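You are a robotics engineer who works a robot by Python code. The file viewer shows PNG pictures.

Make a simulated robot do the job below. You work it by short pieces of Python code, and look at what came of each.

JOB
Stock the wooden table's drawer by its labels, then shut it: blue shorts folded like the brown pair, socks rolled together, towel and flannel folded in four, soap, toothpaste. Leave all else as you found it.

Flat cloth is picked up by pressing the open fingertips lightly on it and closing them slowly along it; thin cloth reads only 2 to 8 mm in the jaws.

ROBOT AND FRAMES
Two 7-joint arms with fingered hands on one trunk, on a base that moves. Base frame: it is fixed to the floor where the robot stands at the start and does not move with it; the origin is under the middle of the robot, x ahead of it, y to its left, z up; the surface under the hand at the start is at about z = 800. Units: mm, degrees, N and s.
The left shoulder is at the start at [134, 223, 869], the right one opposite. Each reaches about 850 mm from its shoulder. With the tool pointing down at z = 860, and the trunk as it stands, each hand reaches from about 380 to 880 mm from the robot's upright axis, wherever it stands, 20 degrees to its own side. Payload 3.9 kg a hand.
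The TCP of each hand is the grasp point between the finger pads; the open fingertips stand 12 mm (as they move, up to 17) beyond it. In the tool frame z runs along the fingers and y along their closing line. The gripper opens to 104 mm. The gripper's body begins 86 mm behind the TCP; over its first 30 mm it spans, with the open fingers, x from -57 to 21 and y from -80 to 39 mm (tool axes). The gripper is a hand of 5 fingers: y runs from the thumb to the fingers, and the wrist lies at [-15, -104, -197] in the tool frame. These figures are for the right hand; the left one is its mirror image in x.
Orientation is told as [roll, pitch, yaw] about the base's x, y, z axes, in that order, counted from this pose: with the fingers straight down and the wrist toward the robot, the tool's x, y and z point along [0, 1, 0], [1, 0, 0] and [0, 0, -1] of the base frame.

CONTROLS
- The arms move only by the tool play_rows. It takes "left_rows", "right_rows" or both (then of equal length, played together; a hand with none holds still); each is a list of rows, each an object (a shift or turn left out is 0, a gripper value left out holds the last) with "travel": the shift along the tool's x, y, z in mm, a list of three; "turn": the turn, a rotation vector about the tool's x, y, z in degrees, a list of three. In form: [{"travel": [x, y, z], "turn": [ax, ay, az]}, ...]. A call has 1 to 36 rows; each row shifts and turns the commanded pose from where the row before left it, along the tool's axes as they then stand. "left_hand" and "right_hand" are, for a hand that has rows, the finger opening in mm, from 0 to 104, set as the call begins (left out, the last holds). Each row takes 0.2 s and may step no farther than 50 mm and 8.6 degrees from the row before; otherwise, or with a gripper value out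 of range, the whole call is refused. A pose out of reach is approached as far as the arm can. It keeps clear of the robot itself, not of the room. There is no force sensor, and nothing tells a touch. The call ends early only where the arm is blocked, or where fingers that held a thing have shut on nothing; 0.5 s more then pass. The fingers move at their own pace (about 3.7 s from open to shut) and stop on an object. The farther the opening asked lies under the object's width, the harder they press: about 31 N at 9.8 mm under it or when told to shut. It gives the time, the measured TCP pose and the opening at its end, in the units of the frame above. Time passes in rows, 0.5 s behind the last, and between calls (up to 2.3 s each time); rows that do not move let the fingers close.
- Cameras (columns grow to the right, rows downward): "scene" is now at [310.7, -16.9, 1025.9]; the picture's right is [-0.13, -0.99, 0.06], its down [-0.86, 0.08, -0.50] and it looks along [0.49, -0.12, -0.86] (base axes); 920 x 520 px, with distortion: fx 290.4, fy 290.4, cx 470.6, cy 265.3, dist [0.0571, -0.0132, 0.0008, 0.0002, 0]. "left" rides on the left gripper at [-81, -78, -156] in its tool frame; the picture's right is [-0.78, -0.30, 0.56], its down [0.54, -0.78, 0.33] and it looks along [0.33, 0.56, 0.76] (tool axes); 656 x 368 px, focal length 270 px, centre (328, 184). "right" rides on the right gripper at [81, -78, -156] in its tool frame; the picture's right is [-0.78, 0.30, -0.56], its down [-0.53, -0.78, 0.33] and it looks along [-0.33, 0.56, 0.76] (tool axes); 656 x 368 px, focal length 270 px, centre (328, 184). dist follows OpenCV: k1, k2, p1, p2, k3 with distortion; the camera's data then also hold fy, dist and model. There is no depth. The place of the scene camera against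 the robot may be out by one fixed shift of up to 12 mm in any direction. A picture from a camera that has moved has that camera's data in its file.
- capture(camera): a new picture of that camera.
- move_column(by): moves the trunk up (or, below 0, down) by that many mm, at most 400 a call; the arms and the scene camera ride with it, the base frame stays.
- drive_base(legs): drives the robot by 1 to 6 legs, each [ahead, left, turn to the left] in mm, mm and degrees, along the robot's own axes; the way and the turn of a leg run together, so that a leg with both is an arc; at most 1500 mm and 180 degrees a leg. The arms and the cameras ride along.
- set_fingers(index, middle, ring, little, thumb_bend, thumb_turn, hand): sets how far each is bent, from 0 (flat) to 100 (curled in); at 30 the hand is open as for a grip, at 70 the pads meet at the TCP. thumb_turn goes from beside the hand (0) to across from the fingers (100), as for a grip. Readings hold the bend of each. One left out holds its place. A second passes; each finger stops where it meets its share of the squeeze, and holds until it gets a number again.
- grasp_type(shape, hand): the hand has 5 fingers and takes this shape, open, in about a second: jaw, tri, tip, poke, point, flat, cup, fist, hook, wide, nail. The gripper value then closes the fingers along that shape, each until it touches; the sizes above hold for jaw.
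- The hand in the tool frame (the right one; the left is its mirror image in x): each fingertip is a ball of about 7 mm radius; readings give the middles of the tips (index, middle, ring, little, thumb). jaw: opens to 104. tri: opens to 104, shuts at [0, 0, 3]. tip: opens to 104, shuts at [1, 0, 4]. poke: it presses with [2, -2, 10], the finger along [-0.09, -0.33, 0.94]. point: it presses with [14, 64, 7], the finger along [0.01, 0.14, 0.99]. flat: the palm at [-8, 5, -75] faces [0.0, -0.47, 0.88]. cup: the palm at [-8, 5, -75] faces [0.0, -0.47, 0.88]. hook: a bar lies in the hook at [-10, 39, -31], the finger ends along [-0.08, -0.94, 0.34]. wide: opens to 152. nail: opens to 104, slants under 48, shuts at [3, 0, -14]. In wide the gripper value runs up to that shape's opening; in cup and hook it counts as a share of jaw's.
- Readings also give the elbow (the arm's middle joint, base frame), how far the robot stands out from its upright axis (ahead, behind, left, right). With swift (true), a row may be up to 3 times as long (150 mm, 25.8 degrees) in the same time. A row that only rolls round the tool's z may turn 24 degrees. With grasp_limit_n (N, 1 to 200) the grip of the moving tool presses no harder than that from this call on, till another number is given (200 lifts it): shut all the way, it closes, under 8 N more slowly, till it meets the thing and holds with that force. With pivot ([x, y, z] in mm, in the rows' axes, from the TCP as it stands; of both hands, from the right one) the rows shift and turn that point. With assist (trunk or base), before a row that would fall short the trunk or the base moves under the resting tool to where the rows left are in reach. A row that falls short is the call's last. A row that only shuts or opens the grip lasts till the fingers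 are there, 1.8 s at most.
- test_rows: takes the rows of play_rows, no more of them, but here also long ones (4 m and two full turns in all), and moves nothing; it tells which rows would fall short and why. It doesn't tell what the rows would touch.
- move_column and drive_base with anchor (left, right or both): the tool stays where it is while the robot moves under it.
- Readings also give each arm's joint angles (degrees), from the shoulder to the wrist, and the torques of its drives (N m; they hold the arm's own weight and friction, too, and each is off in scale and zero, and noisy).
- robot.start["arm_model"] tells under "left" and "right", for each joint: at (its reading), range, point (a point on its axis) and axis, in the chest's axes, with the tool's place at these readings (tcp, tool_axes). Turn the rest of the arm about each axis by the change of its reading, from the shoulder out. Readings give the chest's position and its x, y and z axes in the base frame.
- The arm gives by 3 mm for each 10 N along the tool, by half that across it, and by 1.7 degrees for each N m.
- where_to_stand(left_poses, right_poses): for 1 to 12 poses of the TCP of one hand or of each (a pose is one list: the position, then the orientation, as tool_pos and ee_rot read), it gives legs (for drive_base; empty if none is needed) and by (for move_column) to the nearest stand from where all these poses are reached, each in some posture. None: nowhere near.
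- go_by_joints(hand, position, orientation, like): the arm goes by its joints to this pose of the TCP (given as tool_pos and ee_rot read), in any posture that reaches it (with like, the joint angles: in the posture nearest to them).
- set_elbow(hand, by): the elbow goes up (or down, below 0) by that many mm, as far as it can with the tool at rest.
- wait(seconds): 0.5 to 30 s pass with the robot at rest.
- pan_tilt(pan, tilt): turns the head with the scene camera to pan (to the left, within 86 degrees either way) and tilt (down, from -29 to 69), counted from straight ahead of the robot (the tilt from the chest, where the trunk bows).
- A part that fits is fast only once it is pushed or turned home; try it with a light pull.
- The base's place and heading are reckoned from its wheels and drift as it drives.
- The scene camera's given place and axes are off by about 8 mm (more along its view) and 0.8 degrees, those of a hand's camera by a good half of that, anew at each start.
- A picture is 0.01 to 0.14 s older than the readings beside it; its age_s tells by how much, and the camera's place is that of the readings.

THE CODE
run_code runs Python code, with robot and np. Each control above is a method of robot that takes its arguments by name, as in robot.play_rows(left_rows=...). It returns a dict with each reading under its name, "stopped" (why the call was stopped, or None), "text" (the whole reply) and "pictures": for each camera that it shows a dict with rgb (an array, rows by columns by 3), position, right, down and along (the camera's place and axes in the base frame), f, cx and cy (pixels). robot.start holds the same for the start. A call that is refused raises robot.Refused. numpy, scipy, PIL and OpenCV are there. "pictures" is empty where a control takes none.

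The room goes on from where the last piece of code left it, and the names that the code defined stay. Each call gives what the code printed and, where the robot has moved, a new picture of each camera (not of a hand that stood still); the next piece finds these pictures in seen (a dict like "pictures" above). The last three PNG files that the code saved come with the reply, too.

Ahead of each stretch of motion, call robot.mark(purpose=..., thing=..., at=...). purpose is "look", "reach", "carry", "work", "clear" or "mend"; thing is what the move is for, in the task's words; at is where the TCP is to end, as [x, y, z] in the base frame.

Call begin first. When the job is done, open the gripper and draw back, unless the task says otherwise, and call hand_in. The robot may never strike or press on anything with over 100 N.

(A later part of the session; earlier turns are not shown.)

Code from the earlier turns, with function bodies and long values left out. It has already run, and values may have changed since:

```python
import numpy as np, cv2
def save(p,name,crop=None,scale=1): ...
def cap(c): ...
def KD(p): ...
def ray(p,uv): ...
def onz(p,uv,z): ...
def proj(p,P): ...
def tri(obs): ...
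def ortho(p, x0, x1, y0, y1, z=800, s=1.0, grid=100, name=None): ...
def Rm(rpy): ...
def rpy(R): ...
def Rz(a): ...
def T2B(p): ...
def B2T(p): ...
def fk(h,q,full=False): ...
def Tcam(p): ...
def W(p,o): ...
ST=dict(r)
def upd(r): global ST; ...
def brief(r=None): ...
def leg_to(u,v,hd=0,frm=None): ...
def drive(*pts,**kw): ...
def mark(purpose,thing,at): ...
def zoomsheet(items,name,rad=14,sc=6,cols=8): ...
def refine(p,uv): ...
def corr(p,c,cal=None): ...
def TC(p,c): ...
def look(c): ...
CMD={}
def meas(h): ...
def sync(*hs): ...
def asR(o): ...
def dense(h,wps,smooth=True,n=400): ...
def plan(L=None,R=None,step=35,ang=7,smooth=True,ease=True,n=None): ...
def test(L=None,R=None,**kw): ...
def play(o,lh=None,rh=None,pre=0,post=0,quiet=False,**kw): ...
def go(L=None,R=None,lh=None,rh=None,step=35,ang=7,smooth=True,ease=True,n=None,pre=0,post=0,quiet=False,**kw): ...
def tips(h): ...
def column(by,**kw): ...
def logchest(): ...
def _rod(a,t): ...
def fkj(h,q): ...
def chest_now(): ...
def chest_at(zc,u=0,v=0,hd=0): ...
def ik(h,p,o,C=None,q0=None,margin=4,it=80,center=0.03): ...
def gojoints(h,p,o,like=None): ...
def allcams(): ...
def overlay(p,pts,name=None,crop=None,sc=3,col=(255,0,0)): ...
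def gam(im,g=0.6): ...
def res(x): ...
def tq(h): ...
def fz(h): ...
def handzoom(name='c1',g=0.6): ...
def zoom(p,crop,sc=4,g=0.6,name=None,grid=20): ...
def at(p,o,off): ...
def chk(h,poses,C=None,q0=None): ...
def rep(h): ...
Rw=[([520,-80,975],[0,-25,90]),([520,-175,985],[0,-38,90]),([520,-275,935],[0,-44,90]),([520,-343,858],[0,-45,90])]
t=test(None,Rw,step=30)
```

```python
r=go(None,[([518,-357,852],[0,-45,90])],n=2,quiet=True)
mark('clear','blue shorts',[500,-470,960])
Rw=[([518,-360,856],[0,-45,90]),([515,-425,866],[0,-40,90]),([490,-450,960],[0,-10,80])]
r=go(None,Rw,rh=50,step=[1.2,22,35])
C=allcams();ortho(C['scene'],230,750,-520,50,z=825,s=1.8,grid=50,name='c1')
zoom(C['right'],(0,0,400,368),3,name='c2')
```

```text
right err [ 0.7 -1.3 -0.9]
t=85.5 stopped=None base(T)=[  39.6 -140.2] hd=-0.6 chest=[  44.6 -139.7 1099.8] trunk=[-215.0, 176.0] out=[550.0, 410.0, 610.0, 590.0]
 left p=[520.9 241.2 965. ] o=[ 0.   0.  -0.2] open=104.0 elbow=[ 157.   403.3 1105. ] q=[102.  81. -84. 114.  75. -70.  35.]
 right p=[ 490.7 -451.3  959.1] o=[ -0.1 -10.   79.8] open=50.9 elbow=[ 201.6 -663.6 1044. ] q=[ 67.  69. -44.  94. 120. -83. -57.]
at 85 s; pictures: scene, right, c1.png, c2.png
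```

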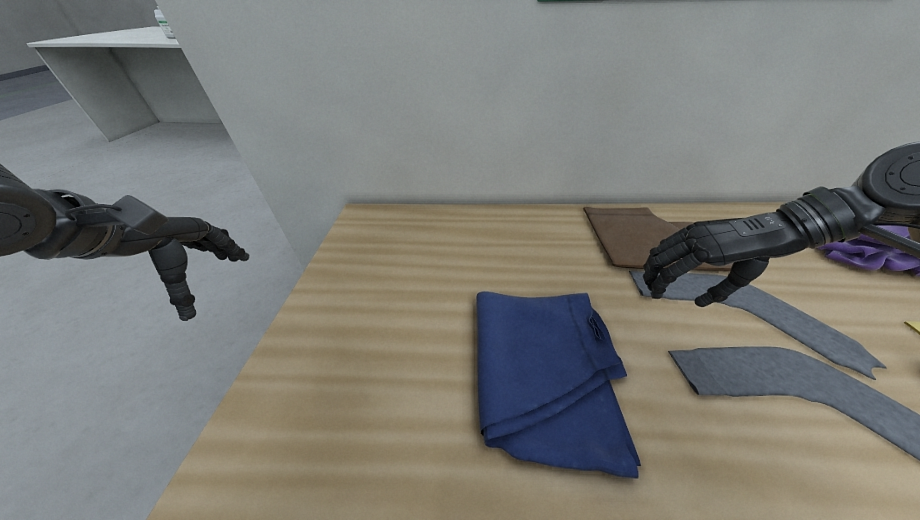

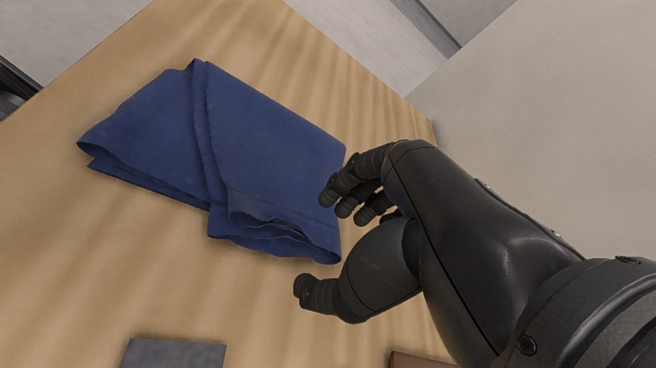

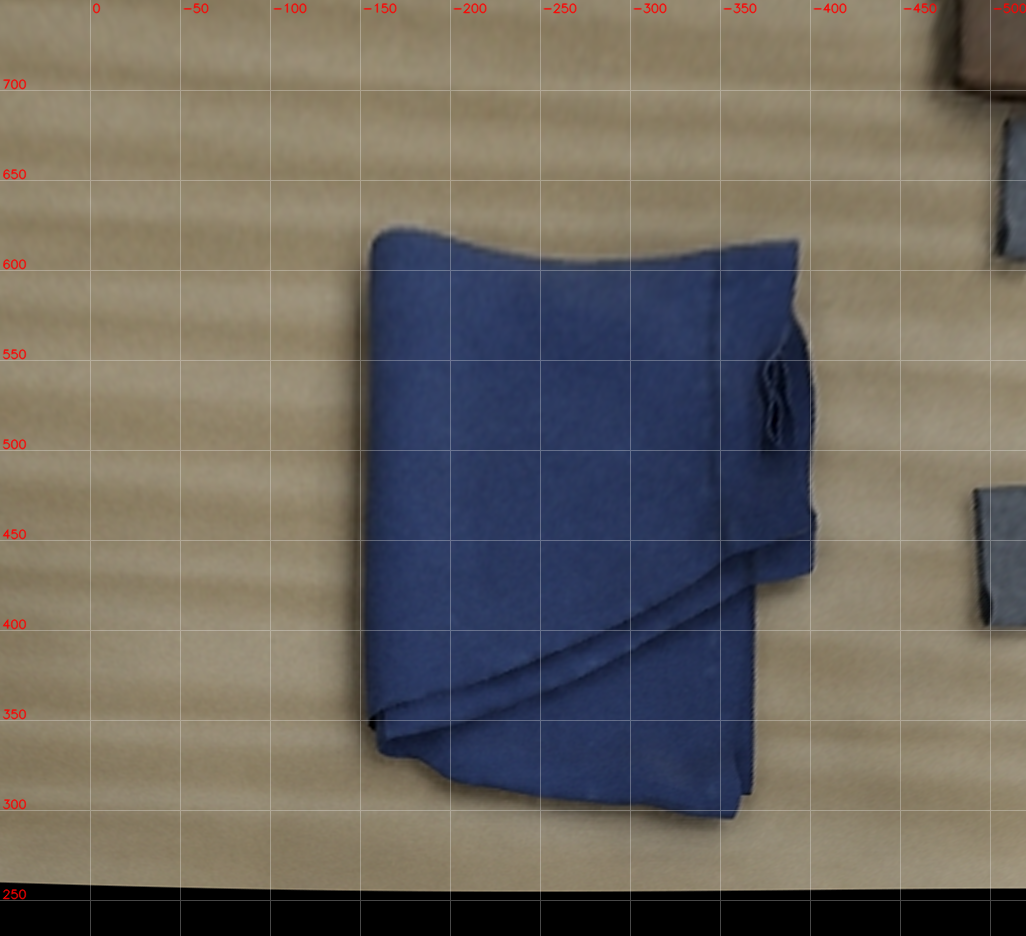

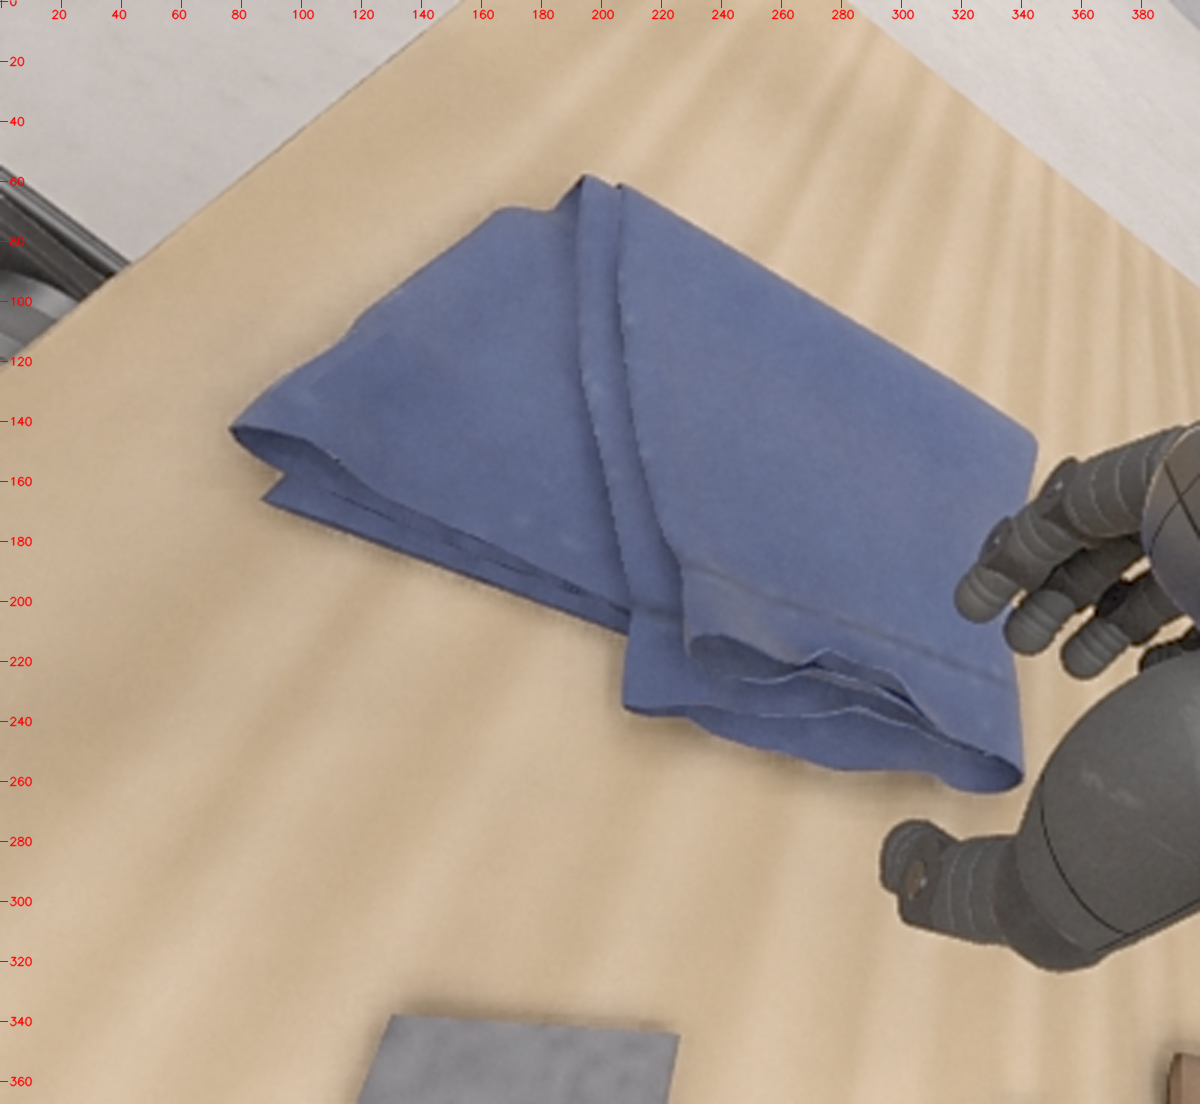

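```python
mark('reach','socks',[400,-990,960])
r=drive((-50,-680,-0.5));sync()
r=upd(robot.pan_tilt(pan=0,tilt=44));sync();brief(r)
C=allcams();ortho(C['scene'],200,1050,-1450,-300,z=806,s=1.3,grid=50,name='c1')
```

```text
t=90.2 stopped=None base(T)=[ -45.5 -679.7] hd=-0.8 chest=[ -43.2 -680.2 1099.8] trunk=[-216.0, 175.0] out=[550.0, 410.0, 610.0, 590.0]
 left p=[ 434.6 -301.1  965.1] o=[ 0.   0.  -0.4] open=104.0 elbow=[  71.4 -137.9 1105. ] q=[102.  81. -84. 114.  75. -70.  35.]
 right p=[ 401.4 -992.6  959.2] o=[  0.  -10.1  79.6] open=50.9 elbow=[  111.8 -1204.8  1044. ] q=[ 67.  68. -44.  94. 120. -83. -57.]
at 90 s; pictures: scene, right, left, c1.png
```

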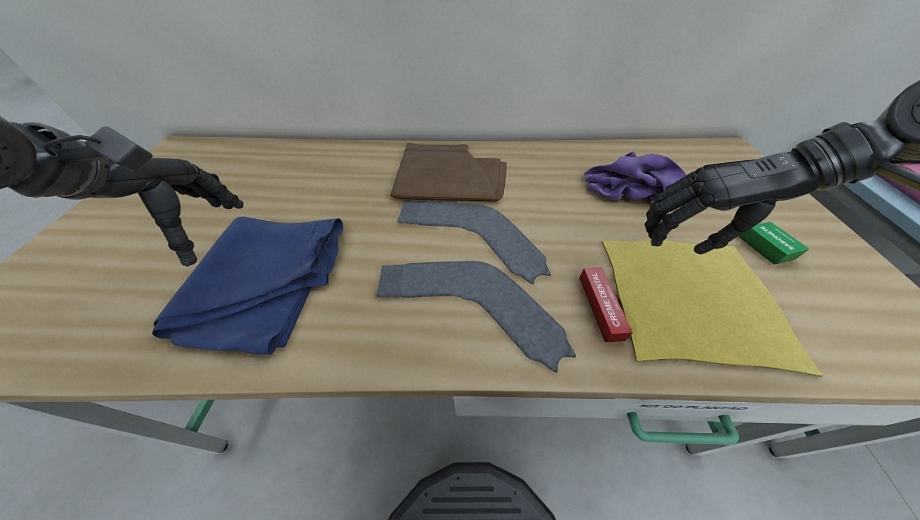

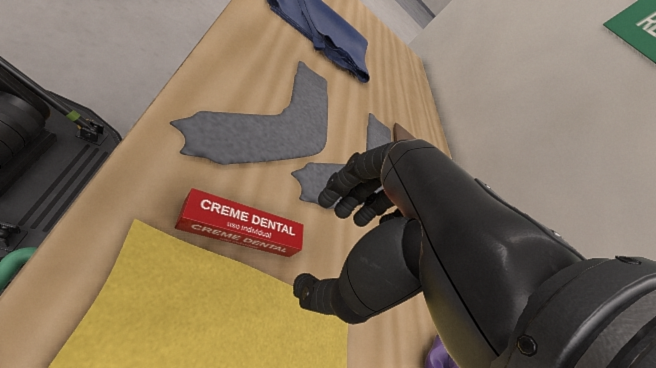

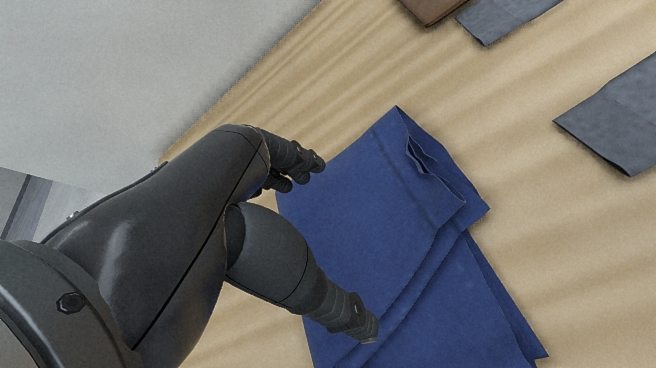

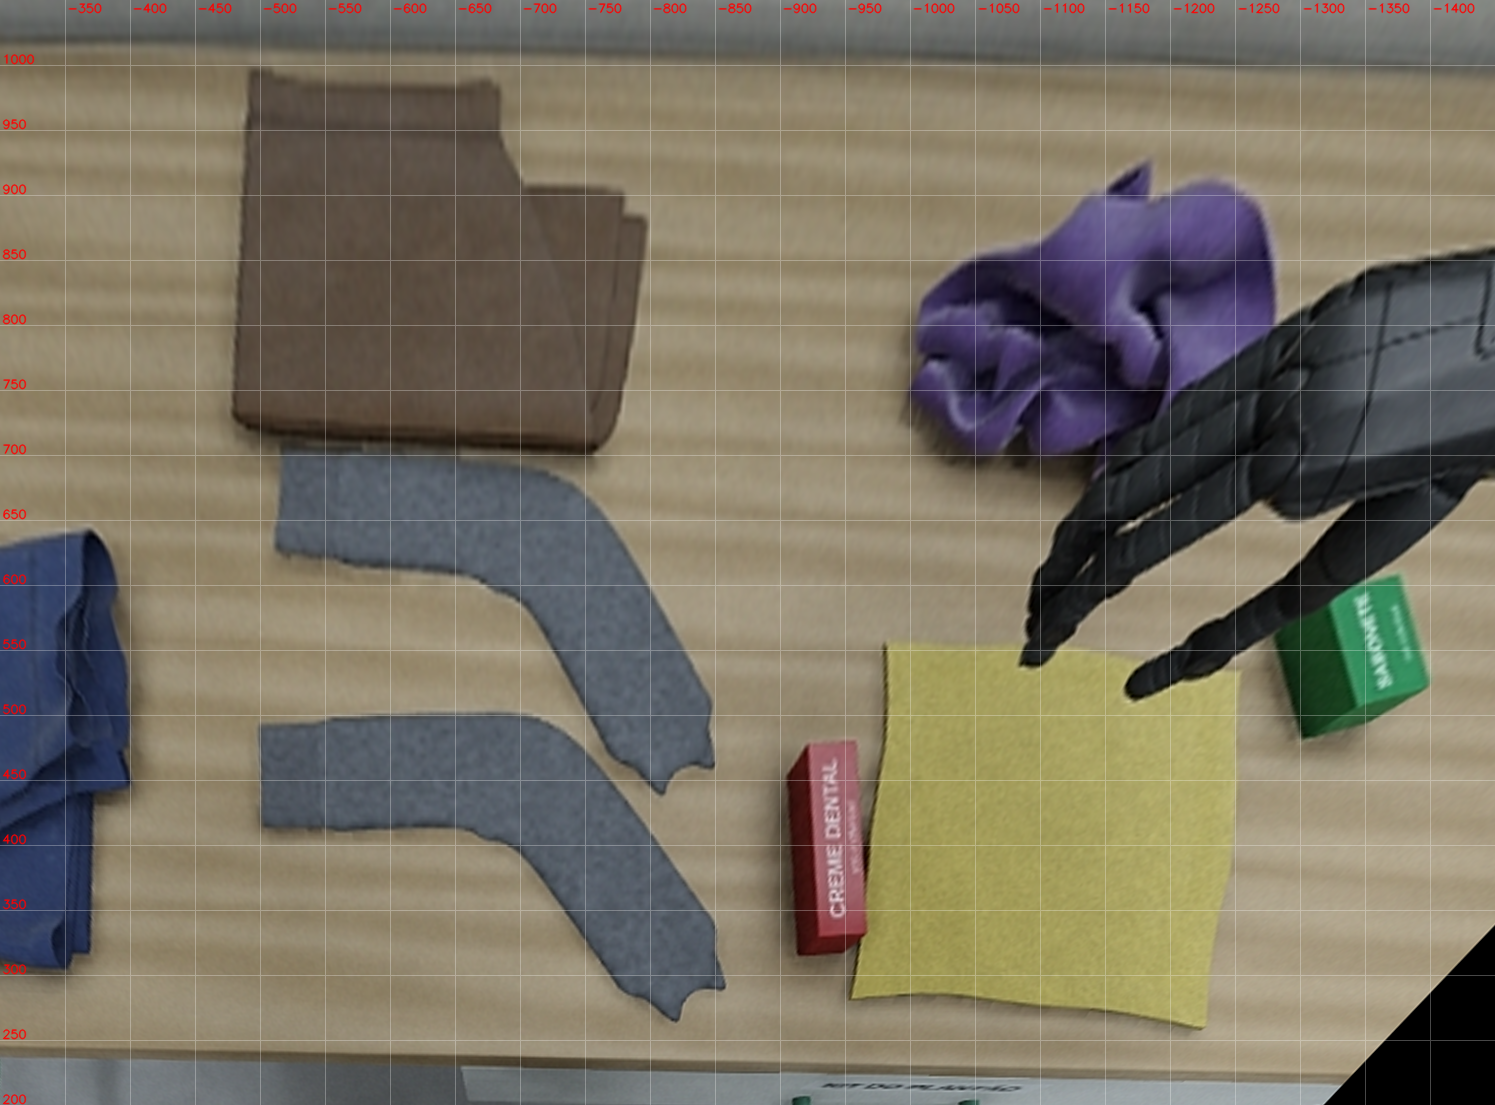

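```python
SOCK0=dict(C)
oL=[0,-3,-30];oR=[0,-3,29]
Lw=[([600,-490,910],[0,-3,-25]),([642,-537,845],oL)]
Rw=[([465,-850,905],[0,-3,42]),([478,-813,845],oR)]
t=test(Lw+[([642,-537,811],oL),([430,-520,830],oL)],Rw+[([478,-813,811],oR),([305,-820,830],[0,-3,35])],step=40)
if 'short' not in t['text']:
    mark('reach','socks',[478,-813,811])
    r=go(Lw,Rw,lh=52,rh=52,step=35)
    C=allcams()
    def foot(h,z=806):
        T=tips(h).copy();T[:,2]=z;return T[[0,1,2,4]]
    def omark(p,box,pts,z=806,s=3,g=0.7,grid=50):
        im=gam(ortho(p,*box,z=z,s=s,grid=grid),g).copy()
        for q in pts: cv2.circle(im,(int((box[3]-q[1])*s),int((box[1]-q[0])*s)),int(7*s),(255,0,0),1)
        return im
    save(np.hstack([omark(C['left'],(560,760,-640,-440),foot('left')),omark(C['right'],(380,580,-910,-710),foot('right'))]),'c1')
```

```text
21 rows: every row is in reach
left fingertips at the last pose, as now bent (base frame): [[596.0, -425.0, 831.0], [601.0, -409.0, 830.0], [606.0, -393.0, 833.0], [607.0, -377.0, 852.0], [483.0, -386.0, 825.0]]
right fingertips at the last pose, as now bent (base frame): [[508.0, -695.0, 828.0], [521.0, -707.0, 828.0], [534.0, -717.0, 832.0], [545.0, -727.0, 844.0], [469.0, -748.0, 825.0]]
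left err [-0.2  0.   0.1]
right err [1.1 1.2 0.4]
t=93.7 stopped=None base(T)=[ -45.5 -679.7] hd=-0.8 chest=[ -41.5 -680.4 1100.2] trunk=[-216.0, 175.0] out=[760.0, 410.0, 440.0, 520.0]
 left p=[ 641.8 -537.   845.1] o=[  0.   -2.8 -29.9] open=51.5 elbow=[ 288.7 -310.2 1056. ] q=[ 88.  31. -86.  65.  79. -48.   7.]
 right p=[ 479.1 -811.8  845.4] o=[ 0.1 -3.  29.2] open=52.2 elbow=[  209.8 -1123.7   986. ] q=[ 68.  44. -64. 110.  53. -66.  31.]
at 94 s; pictures: scene, right, left, c1.png
```

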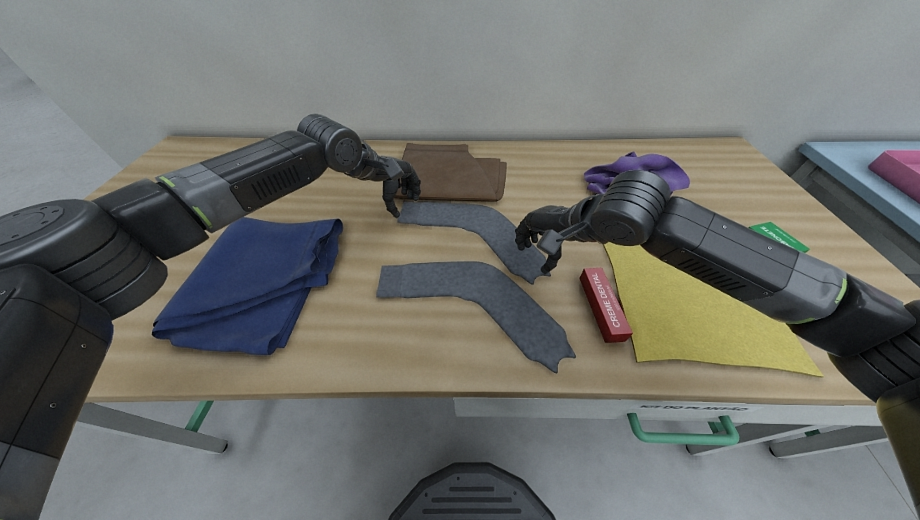

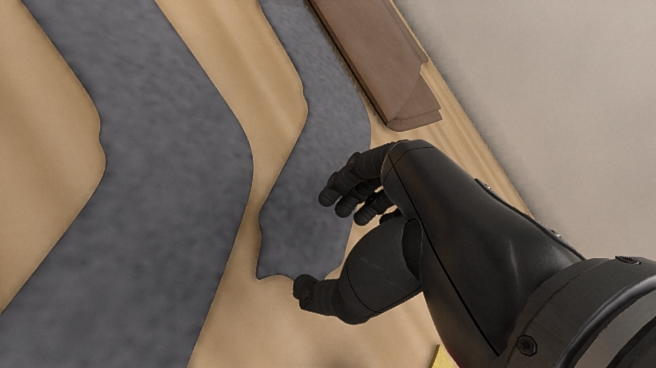

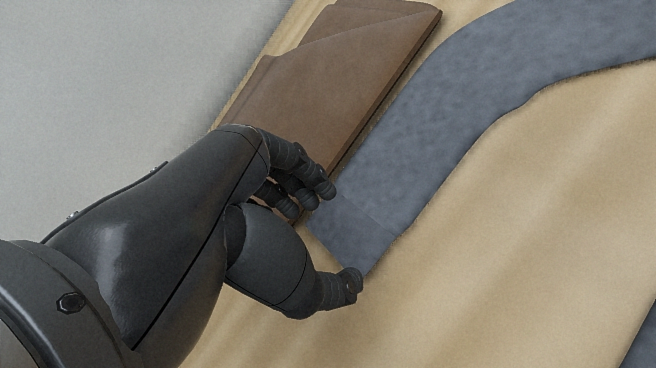

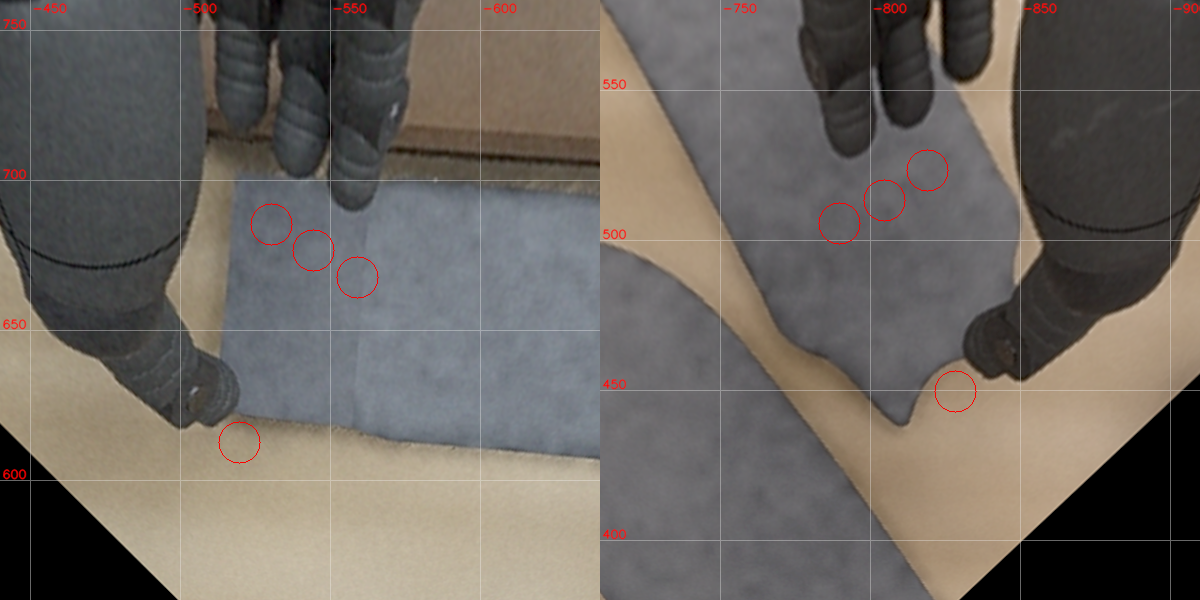

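```python
def fwd(o,d): 
    y=asR(o)[:,1].copy();y[2]=0;return y/np.linalg.norm(y)*d
pL=np.array([639,-542,811.]);pR=np.array([476,-814,811.])
r=go([(pL,oL)],[(pR,oR)],n=3,quiet=True);rep('left');rep('right')
r=go([(pL+fwd(oL,14)-[0,0,1],oL)],[(pR+fwd(oR,14)-[0,0,1],oR)],lh=0,rh=0,n=9,ease=False,post=2,quiet=True)
print(ST['left_fingertips'],ST['right_fingertips'])
mark('carry','socks',[440,-815,880])
r=go([([635,-555,880],oL)],[([475,-805,880],oR)],step=25)
handzoom(g=0.7)
```

```text
left cmd [ 639. -542.  811.] err [ 0.1 -0.6  2.2] open 51.2 tq [17.6 -1.1  4.6  1.9]
[[ 665.  -564.9  811.3]
 [ 673.7 -550.2  810.7]
 [ 682.6 -536.   813.9]
 [ 611.2 -526.3  809.3]]
right cmd [ 476. -814.  811.] err [0.7 0.9 2.8] open 52.2 tq [15.2  3.   5.5  1.5]
[[ 503.2 -791.4  811.7]
 [ 510.7 -806.2  811.6]
 [ 520.7 -820.5  815.2]
 [ 447.2 -829.7  809.2]]
[[-6.3, 1.9, 3.7], [11.8, 2.1, 4.6], [28.4, -0.2, 1.3], [43.0, 2.2, -12.2], [0.8, -12.6, 3.6]] [[5.7, 1.6, 3.4], [-11.0, 0.9, 4.7], [-27.3, -0.6, 0.0], [-42.3, 1.6, -12.3], [-0.2, -13.7, 5.4]]
left err [-0.5  0.7  0.3]
right err [0.2 0.7 0.7]
t=98.8 stopped=None base(T)=[ -45.5 -679.7] hd=-0.8 chest=[ -41.5 -680.4 1100.1] trunk=[-216.0, 175.0] out=[730.0, 410.0, 440.0, 510.0]
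 left p=[ 634.5 -554.3  880.3] o=[ -0.   -2.8 -29.8] open=0.0 elbow=[ 291.4 -311.9 1075. ] q=[ 92.  31. -86.  69.  78. -51.  11.]
 right p=[ 475.2 -804.3  880.7] o=[ 0.1 -3.  29.1] open=0.0 elbow=[  220.2 -1119.    997. ] q=[ 71.  43. -62. 111.  55. -71.  32.]
at 99 s; pictures: scene, right, left, c1.png
```

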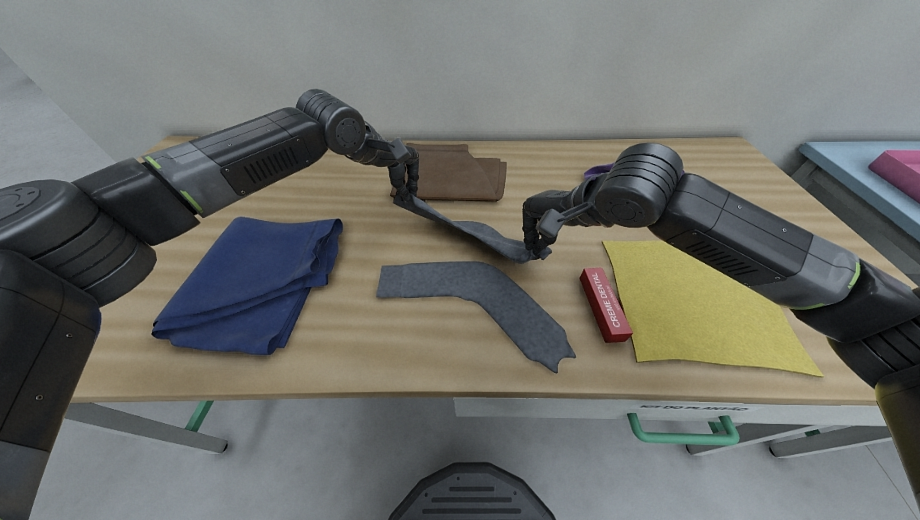

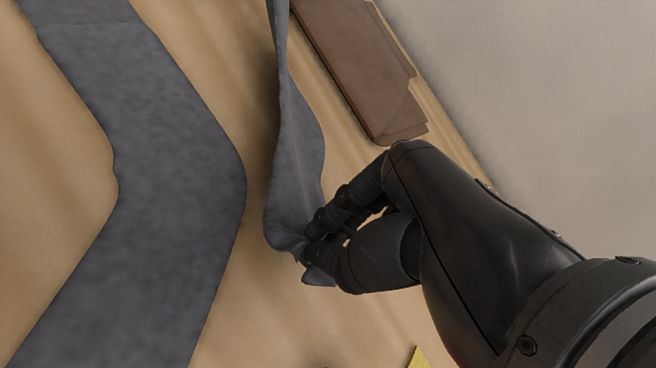

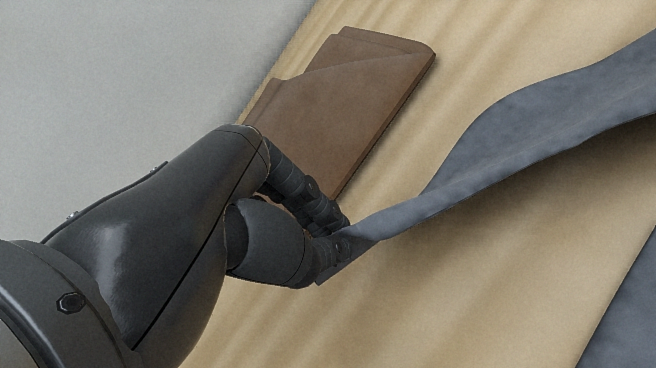

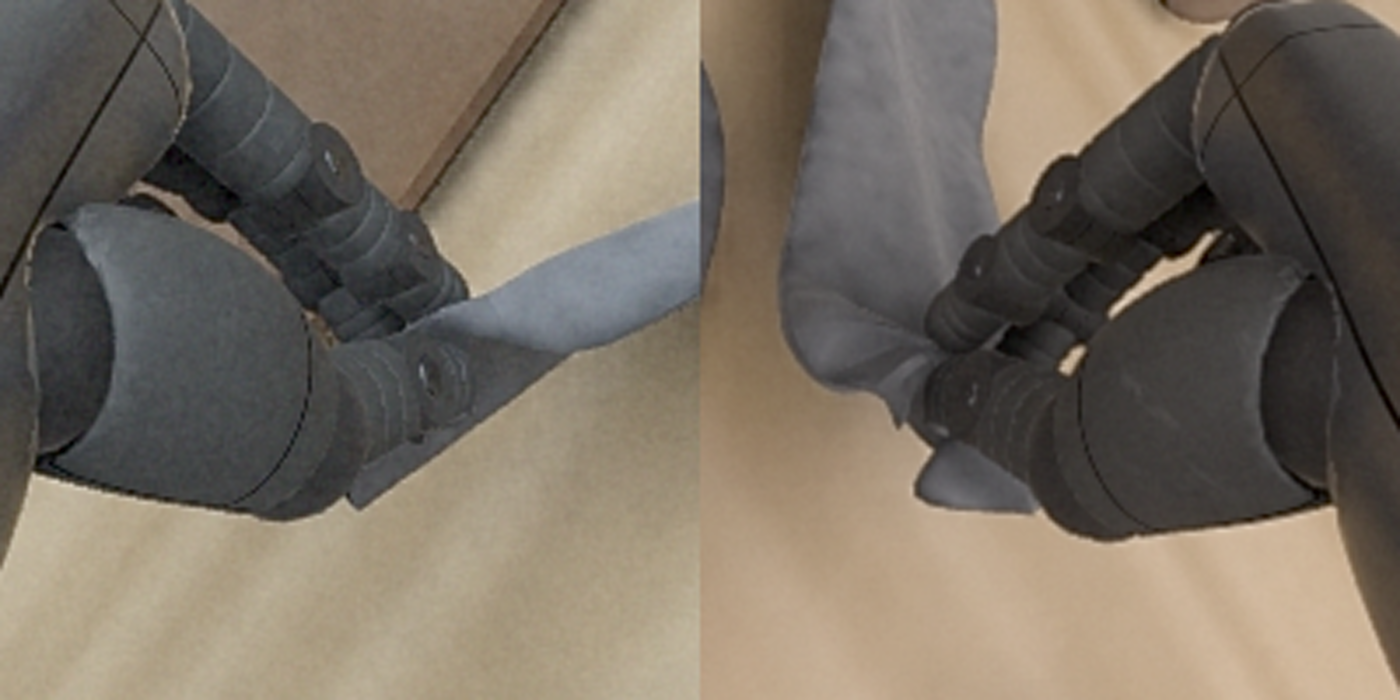

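```python
nrm=np.array([0.917,-0.398,0]);fL=np.array([434,-532,0.]);fR=np.array([312,-813,0.])
oL2=[0,-10,-25];oR2=[0,-10,33]
def Z(z): return np.array([0,0,z*1.])
Lw=[([610,-562,950],oL),(fL+125*nrm+Z(955),oL),(fL+115*nrm+Z(925),oL),(fL+65*nrm+Z(880),oL2),(fL+Z(826),oL2)]
Rw=[([465,-825,950],oR),(fR+125*nrm+Z(955),oR),(fR+115*nrm+Z(925),oR),(fR+65*nrm+Z(880),oR2),(fR+Z(826),oR2)]
t=test(Lw,Rw,step=22)
if 'short' not in t['text']:
    mark('carry','socks',Rw[-1][0])
    r=go(Lw,Rw,step=22)
    C=allcams();ortho(C['scene'],230,650,-950,-400,z=808,s=2,grid=50,name='c1')
```

```text
16 rows: right hand would fall short: row 16 (row 16: joint 4 at its end (1 is at the shoulder); short by 5.0 mm and 0.0 degrees; the last pose is in reach with the trunk moved by 50.0 mm; with assist the robot looks for a place from which the rows are in reach)
left fingertips at the last pose, as now bent (base frame): [[550.0, -420.0, 823.0], [552.0, -405.0, 822.0], [553.0, -386.0, 825.0], [556.0, -371.0, 838.0], [537.0, -411.0, 820.0]]
right fingertips at the last pose, as now bent (base frame): [[493.0, -708.0, 822.0], [504.0, -722.0, 822.0], [516.0, -735.0, 826.0], [526.0, -744.0, 838.0], [489.0, -721.0, 821.0]]
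at 99 s; pictures: scene
```

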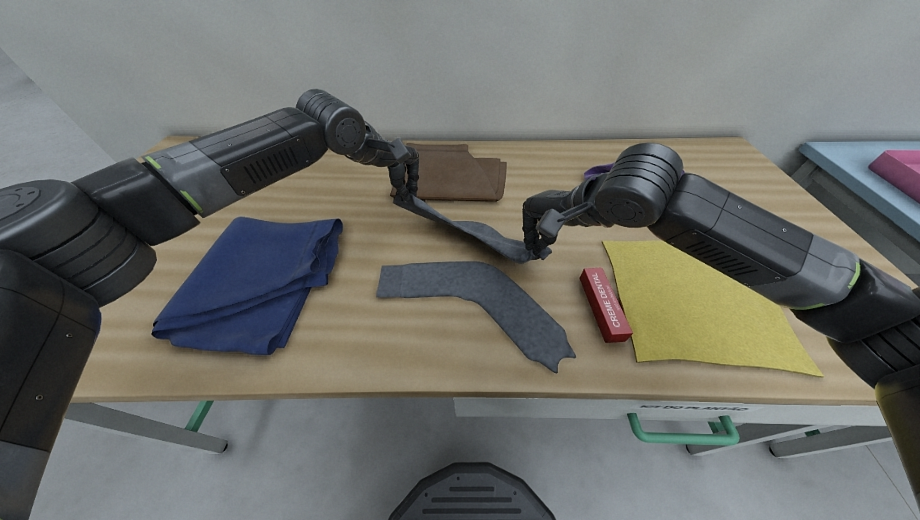

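```python
oR2=[0,-2,35]
Rw=[([465,-825,950],oR),(fR+125*nrm+Z(955),oR),(fR+115*nrm+Z(925),oR),(fR+65*nrm+Z(880),oR2),(fR+Z(826),oR2)]
def ok(L=None,R=None,**kw):
    o=plan(L,R,**{k:v for k,v in kw.items() if k in('step','ang','smooth','ease','n')})
    r=robot.test_rows(**{h+'_rows':v[0][:36] for h,v in o.items()})
    if 'short' in r['text']: print('NOT OK',len(next(iter(o.values()))[0]),[l for l in r['text'].split('\n') if 'short' in l]);return False
    return True
def tgo(L=None,R=None,**kw):
    if not ok(L,R,**kw): raise RuntimeError('out of reach, nothing moved')
    return go(L,R,**kw)
mark('carry','socks',Rw[-1][0])
r=tgo(Lw,Rw,step=22)
C=allcams();ortho(C['scene'],230,650,-950,-400,z=808,s=2,grid=50,name='c1')
```

```text
left err [0.3 1.1 0.2]
right err [0.5 0.3 0.5]
t=103.2 stopped=None base(T)=[ -45.5 -679.7] hd=-0.8 chest=[ -43.3 -680.2 1100.6] trunk=[-216.0, 175.0] out=[520.0, 410.0, 560.0, 560.0]
 left p=[ 434.3 -530.9  826.2] o=[ -0.2 -10.2 -25. ] open=0.0 elbow=[ 181.1 -190.3 1046. ] q=[ 81.  59. -91. 124.  36. -51.  59.]
 right p=[ 312.5 -812.7  826.5] o=[-0.1 -2.  35.1] open=0.0 elbow=[  136.7 -1174.8   981. ] q=[ 56.  58. -65. 141.  43. -69.  43.]
at 103 s; pictures: scene, right, left, c1.png
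```

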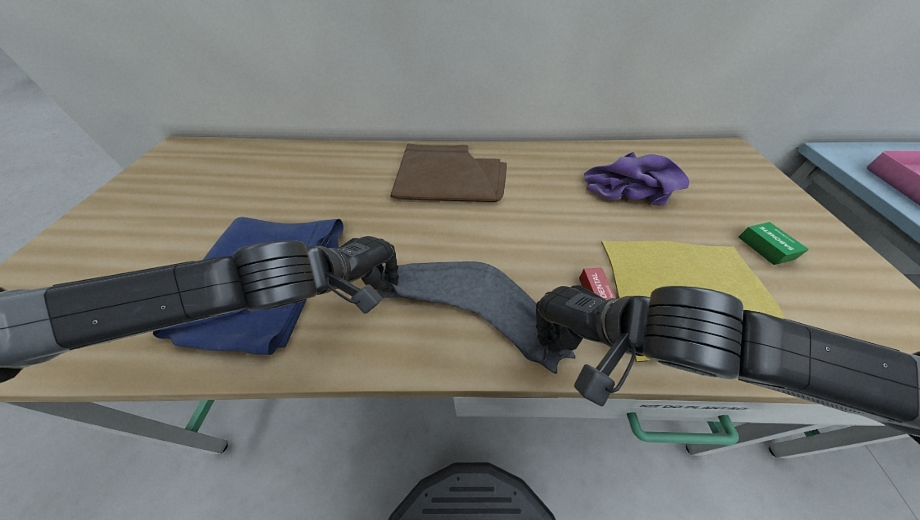

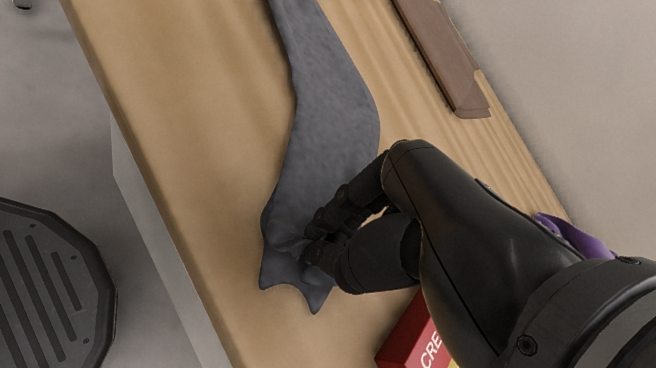

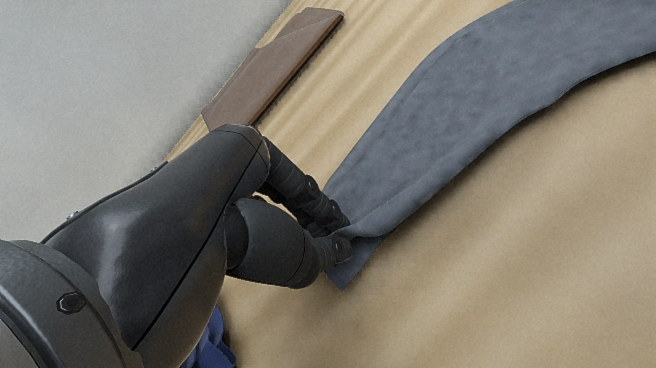

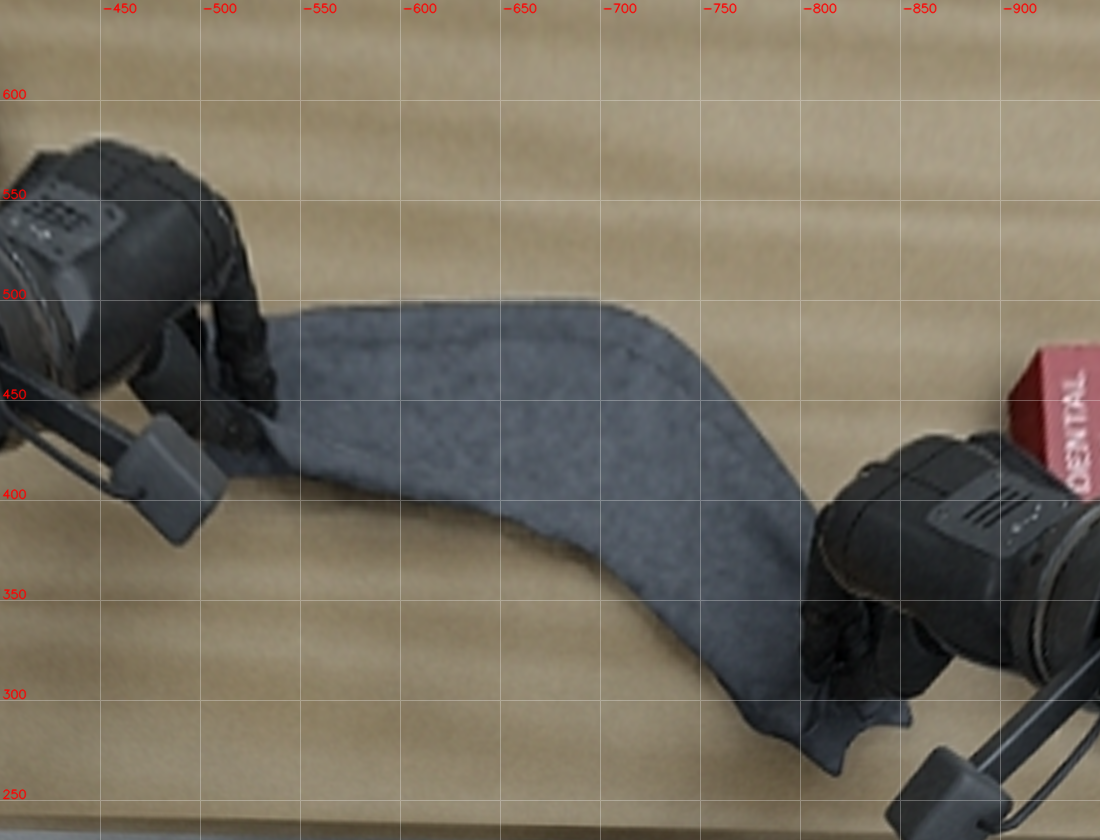

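```python
mark('clear','socks',[310,-815,842])
Lw=[([434,-531,830],oL2),([432,-520,855],oL2),([440,-420,950],[0,-5,-25])]
Rw=[([312,-813,829],oR2),([311,-814,836],oR2),([310,-815,845],oR2)]
r=tgo(Lw,Rw,lh=50,rh=66,step=[0.8,12,35])
C=allcams()
save(np.hstack([omark(C['right'],(230,430,-910,-710),foot('right')),omark(C['scene'],(230,530,-900,-480),[],s=2)]),'c1')
```

```text
left err [0.2 1.8 0.2]
right err [0.1 0.6 0. ]
t=107.4 stopped=None base(T)=[ -45.5 -679.7] hd=-0.8 chest=[ -43.5 -679.8 1100.6] trunk=[-216.0, 175.0] out=[550.0, 410.0, 600.0, 560.0]
 left p=[ 440.2 -418.2  950.2] o=[  0.   -5.  -25.1] open=49.9 elbow=[ 113.7 -150.2 1101. ] q=[ 97.  74. -83. 119.  77. -58.  25.]
 right p=[ 310.1 -814.4  845. ] o=[-0.1 -2.  35.1] open=66.6 elbow=[  139.3 -1176.5   989. ] q=[ 58.  59. -63. 142.  47. -71.  44.]
at 107 s; pictures: scene, right, left, c1.png
```

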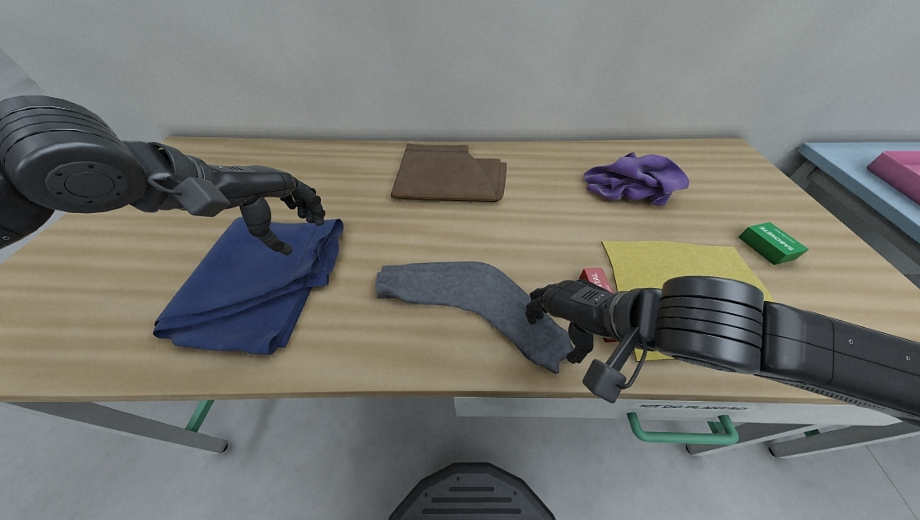

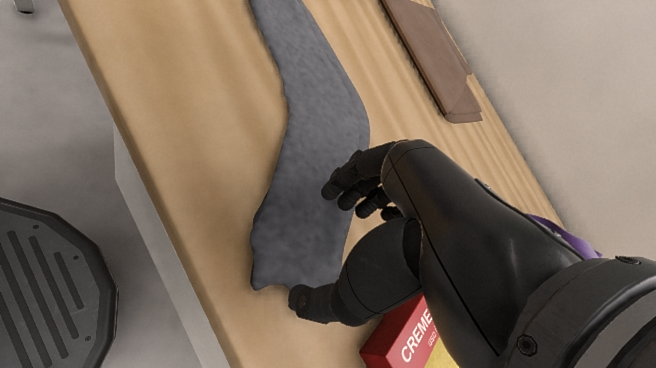

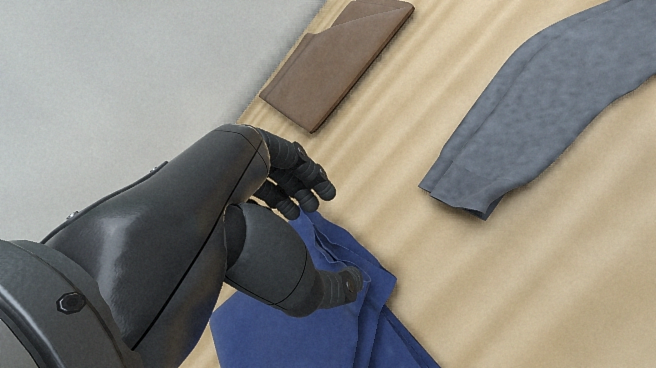

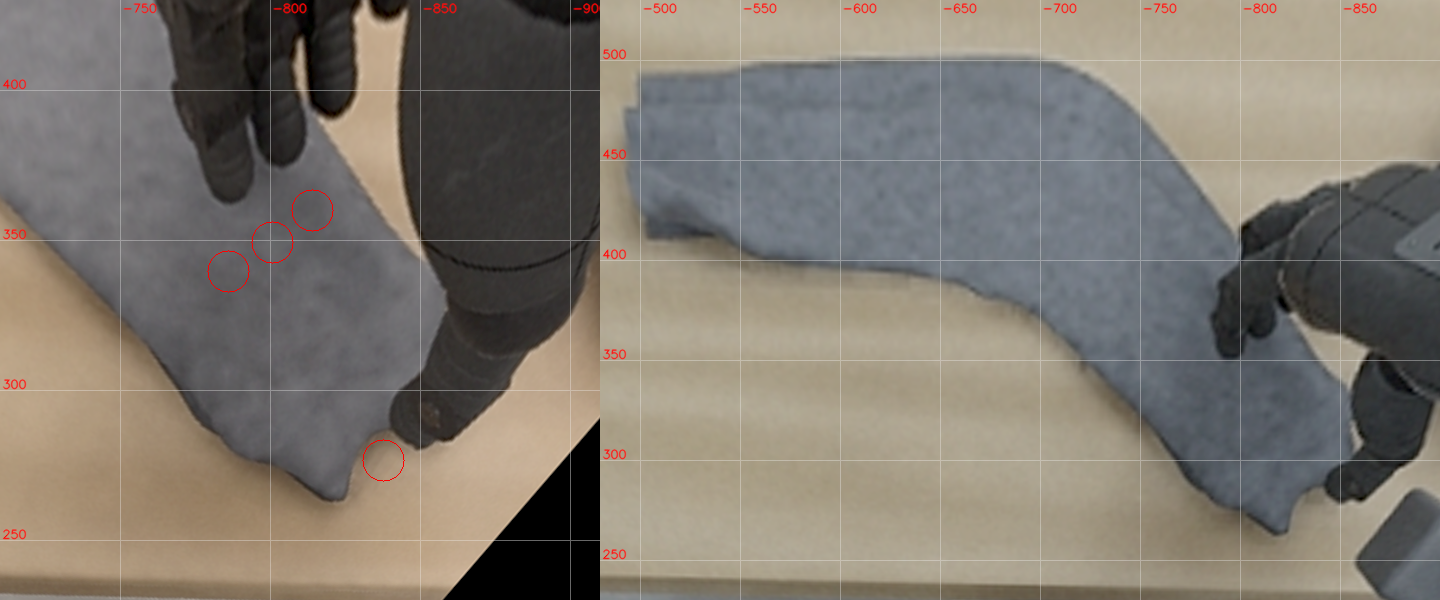

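```python
o90=[0,4,90]
Lw=[([430,-330,975],[0,-5,-25]),([420,-270,985],[0,-5,-25]),([420,-265,985],[0,-5,-25])]
Rw=[([370,-700,880],[0,0,58]),([430,-535,865],[0,3,86]),([437,-511,838],o90)]
mark('reach','socks',[437,-511,813])
r=tgo(Lw,Rw,rh=50,step=[38,38,20])
C=allcams()
save(np.hstack([omark(C['right'],(350,550,-620,-420),foot('right')),omark(C['left'],(350,550,-620,-420),foot('right'))]),'c1')
```

```text
left err [ 1.1  1.7 -0.3]
right err [ 0.   0.6 -1. ]
t=110.9 stopped=None base(T)=[ -45.5 -679.7] hd=-0.8 chest=[ -42.5 -677.3 1099.7] trunk=[-216.0, 175.0] out=[550.0, 410.0, 610.0, 280.0]
 left p=[ 421.1 -263.3  984.7] o=[ -0.1  -4.9 -25.1] open=49.9 elbow=[  30.8 -131.  1101. ] q=[ 97.  88. -76. 105.  99. -62.  -8.]
 right p=[ 437.  -510.4  837. ] o=[ 0.   4.2 90. ] open=49.0 elbow=[ 309.7 -870.1 1017. ] q=[ 82.  -3. -77.  66.  85. -66. -26.]
at 111 s; pictures: scene, right, left, c1.png
```

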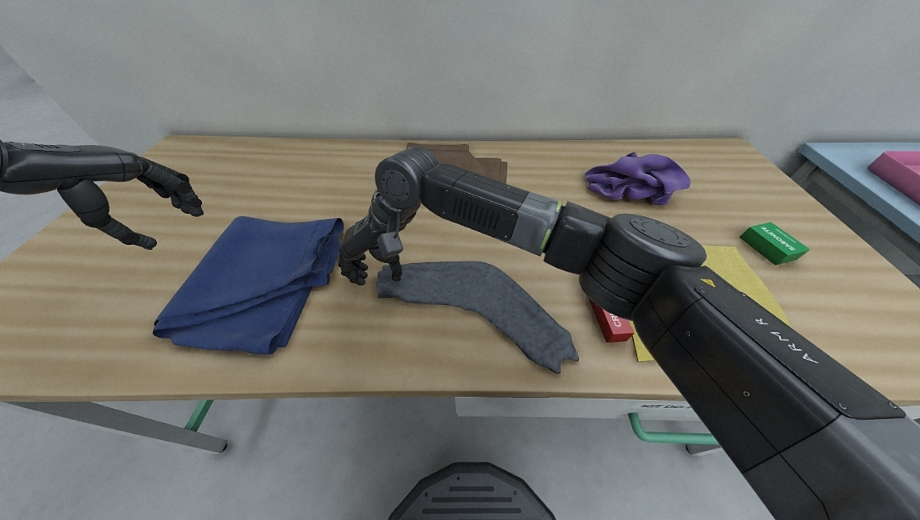

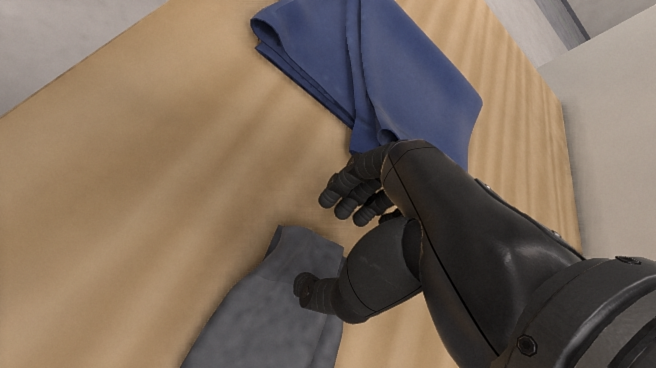

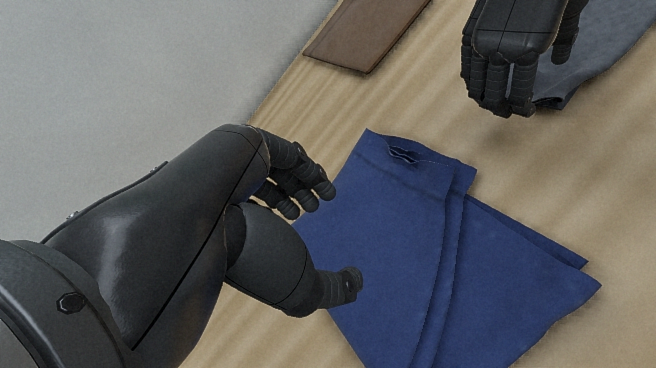

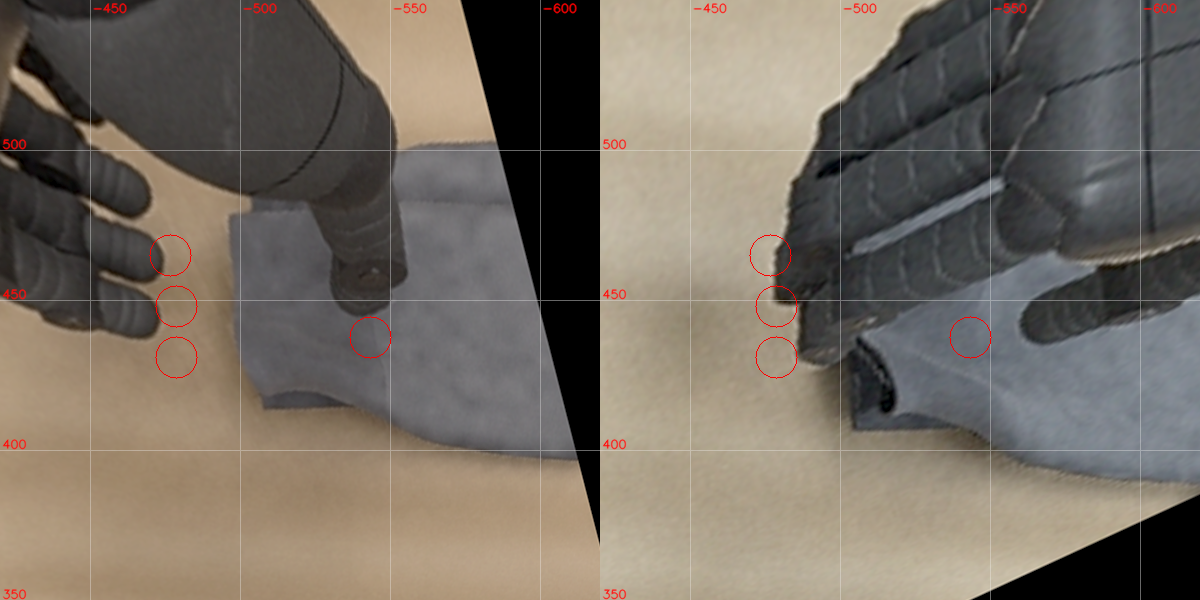

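```python
r=go(None,[([438,-518,812.5],o90)],n=3,quiet=True);rep('right')
mark('work','socks',[438,-560,830])
r=go(None,[([438,-541,811.5],o90)],rh=0,n=9,ease=False,post=2,quiet=True);rep('right')
def sockview(name='c1'):
    global C
    C=allcams()
    a=zoom(C['right'],(170,130,420,368),3.2,g=0.6)
    c=proj(C['scene'],[meas('right')[0]])[0].astype(int)
    b=zoom(C['scene'],(c[0]-75,c[1]-75,c[0]+80,c[1]+78),5,g=0.6)
    h=min(a.shape[0],b.shape[0]);save(np.hstack([a[:h],b[:h]]),name)
sockview();zoom(C['left'],(430,0,656,160),4,name='c2')
```

```text
right cmd [ 438.  -518.   812.5] err [-0.9  1.5  1.8] open 49.3 tq [19.6 -0.8  5.5  1.1]
[[ 431.  -484.9  808. ]
 [ 448.8 -485.1  808.6]
 [ 464.8 -482.7  811.5]
 [ 437.7 -549.6  813.1]]
right cmd [ 438.  -541.   811.5] err [-0.8  1.7  2.6] open 0.0 tq [18.7 -0.8  4.9  1. ]
[[ 431.5 -535.   809.1]
 [ 447.7 -534.9  809.3]
 [ 463.8 -538.8  812.8]
 [ 436.9 -550.1  810.6]]
at 115 s; pictures: scene, right, c1.png, c2.png
```

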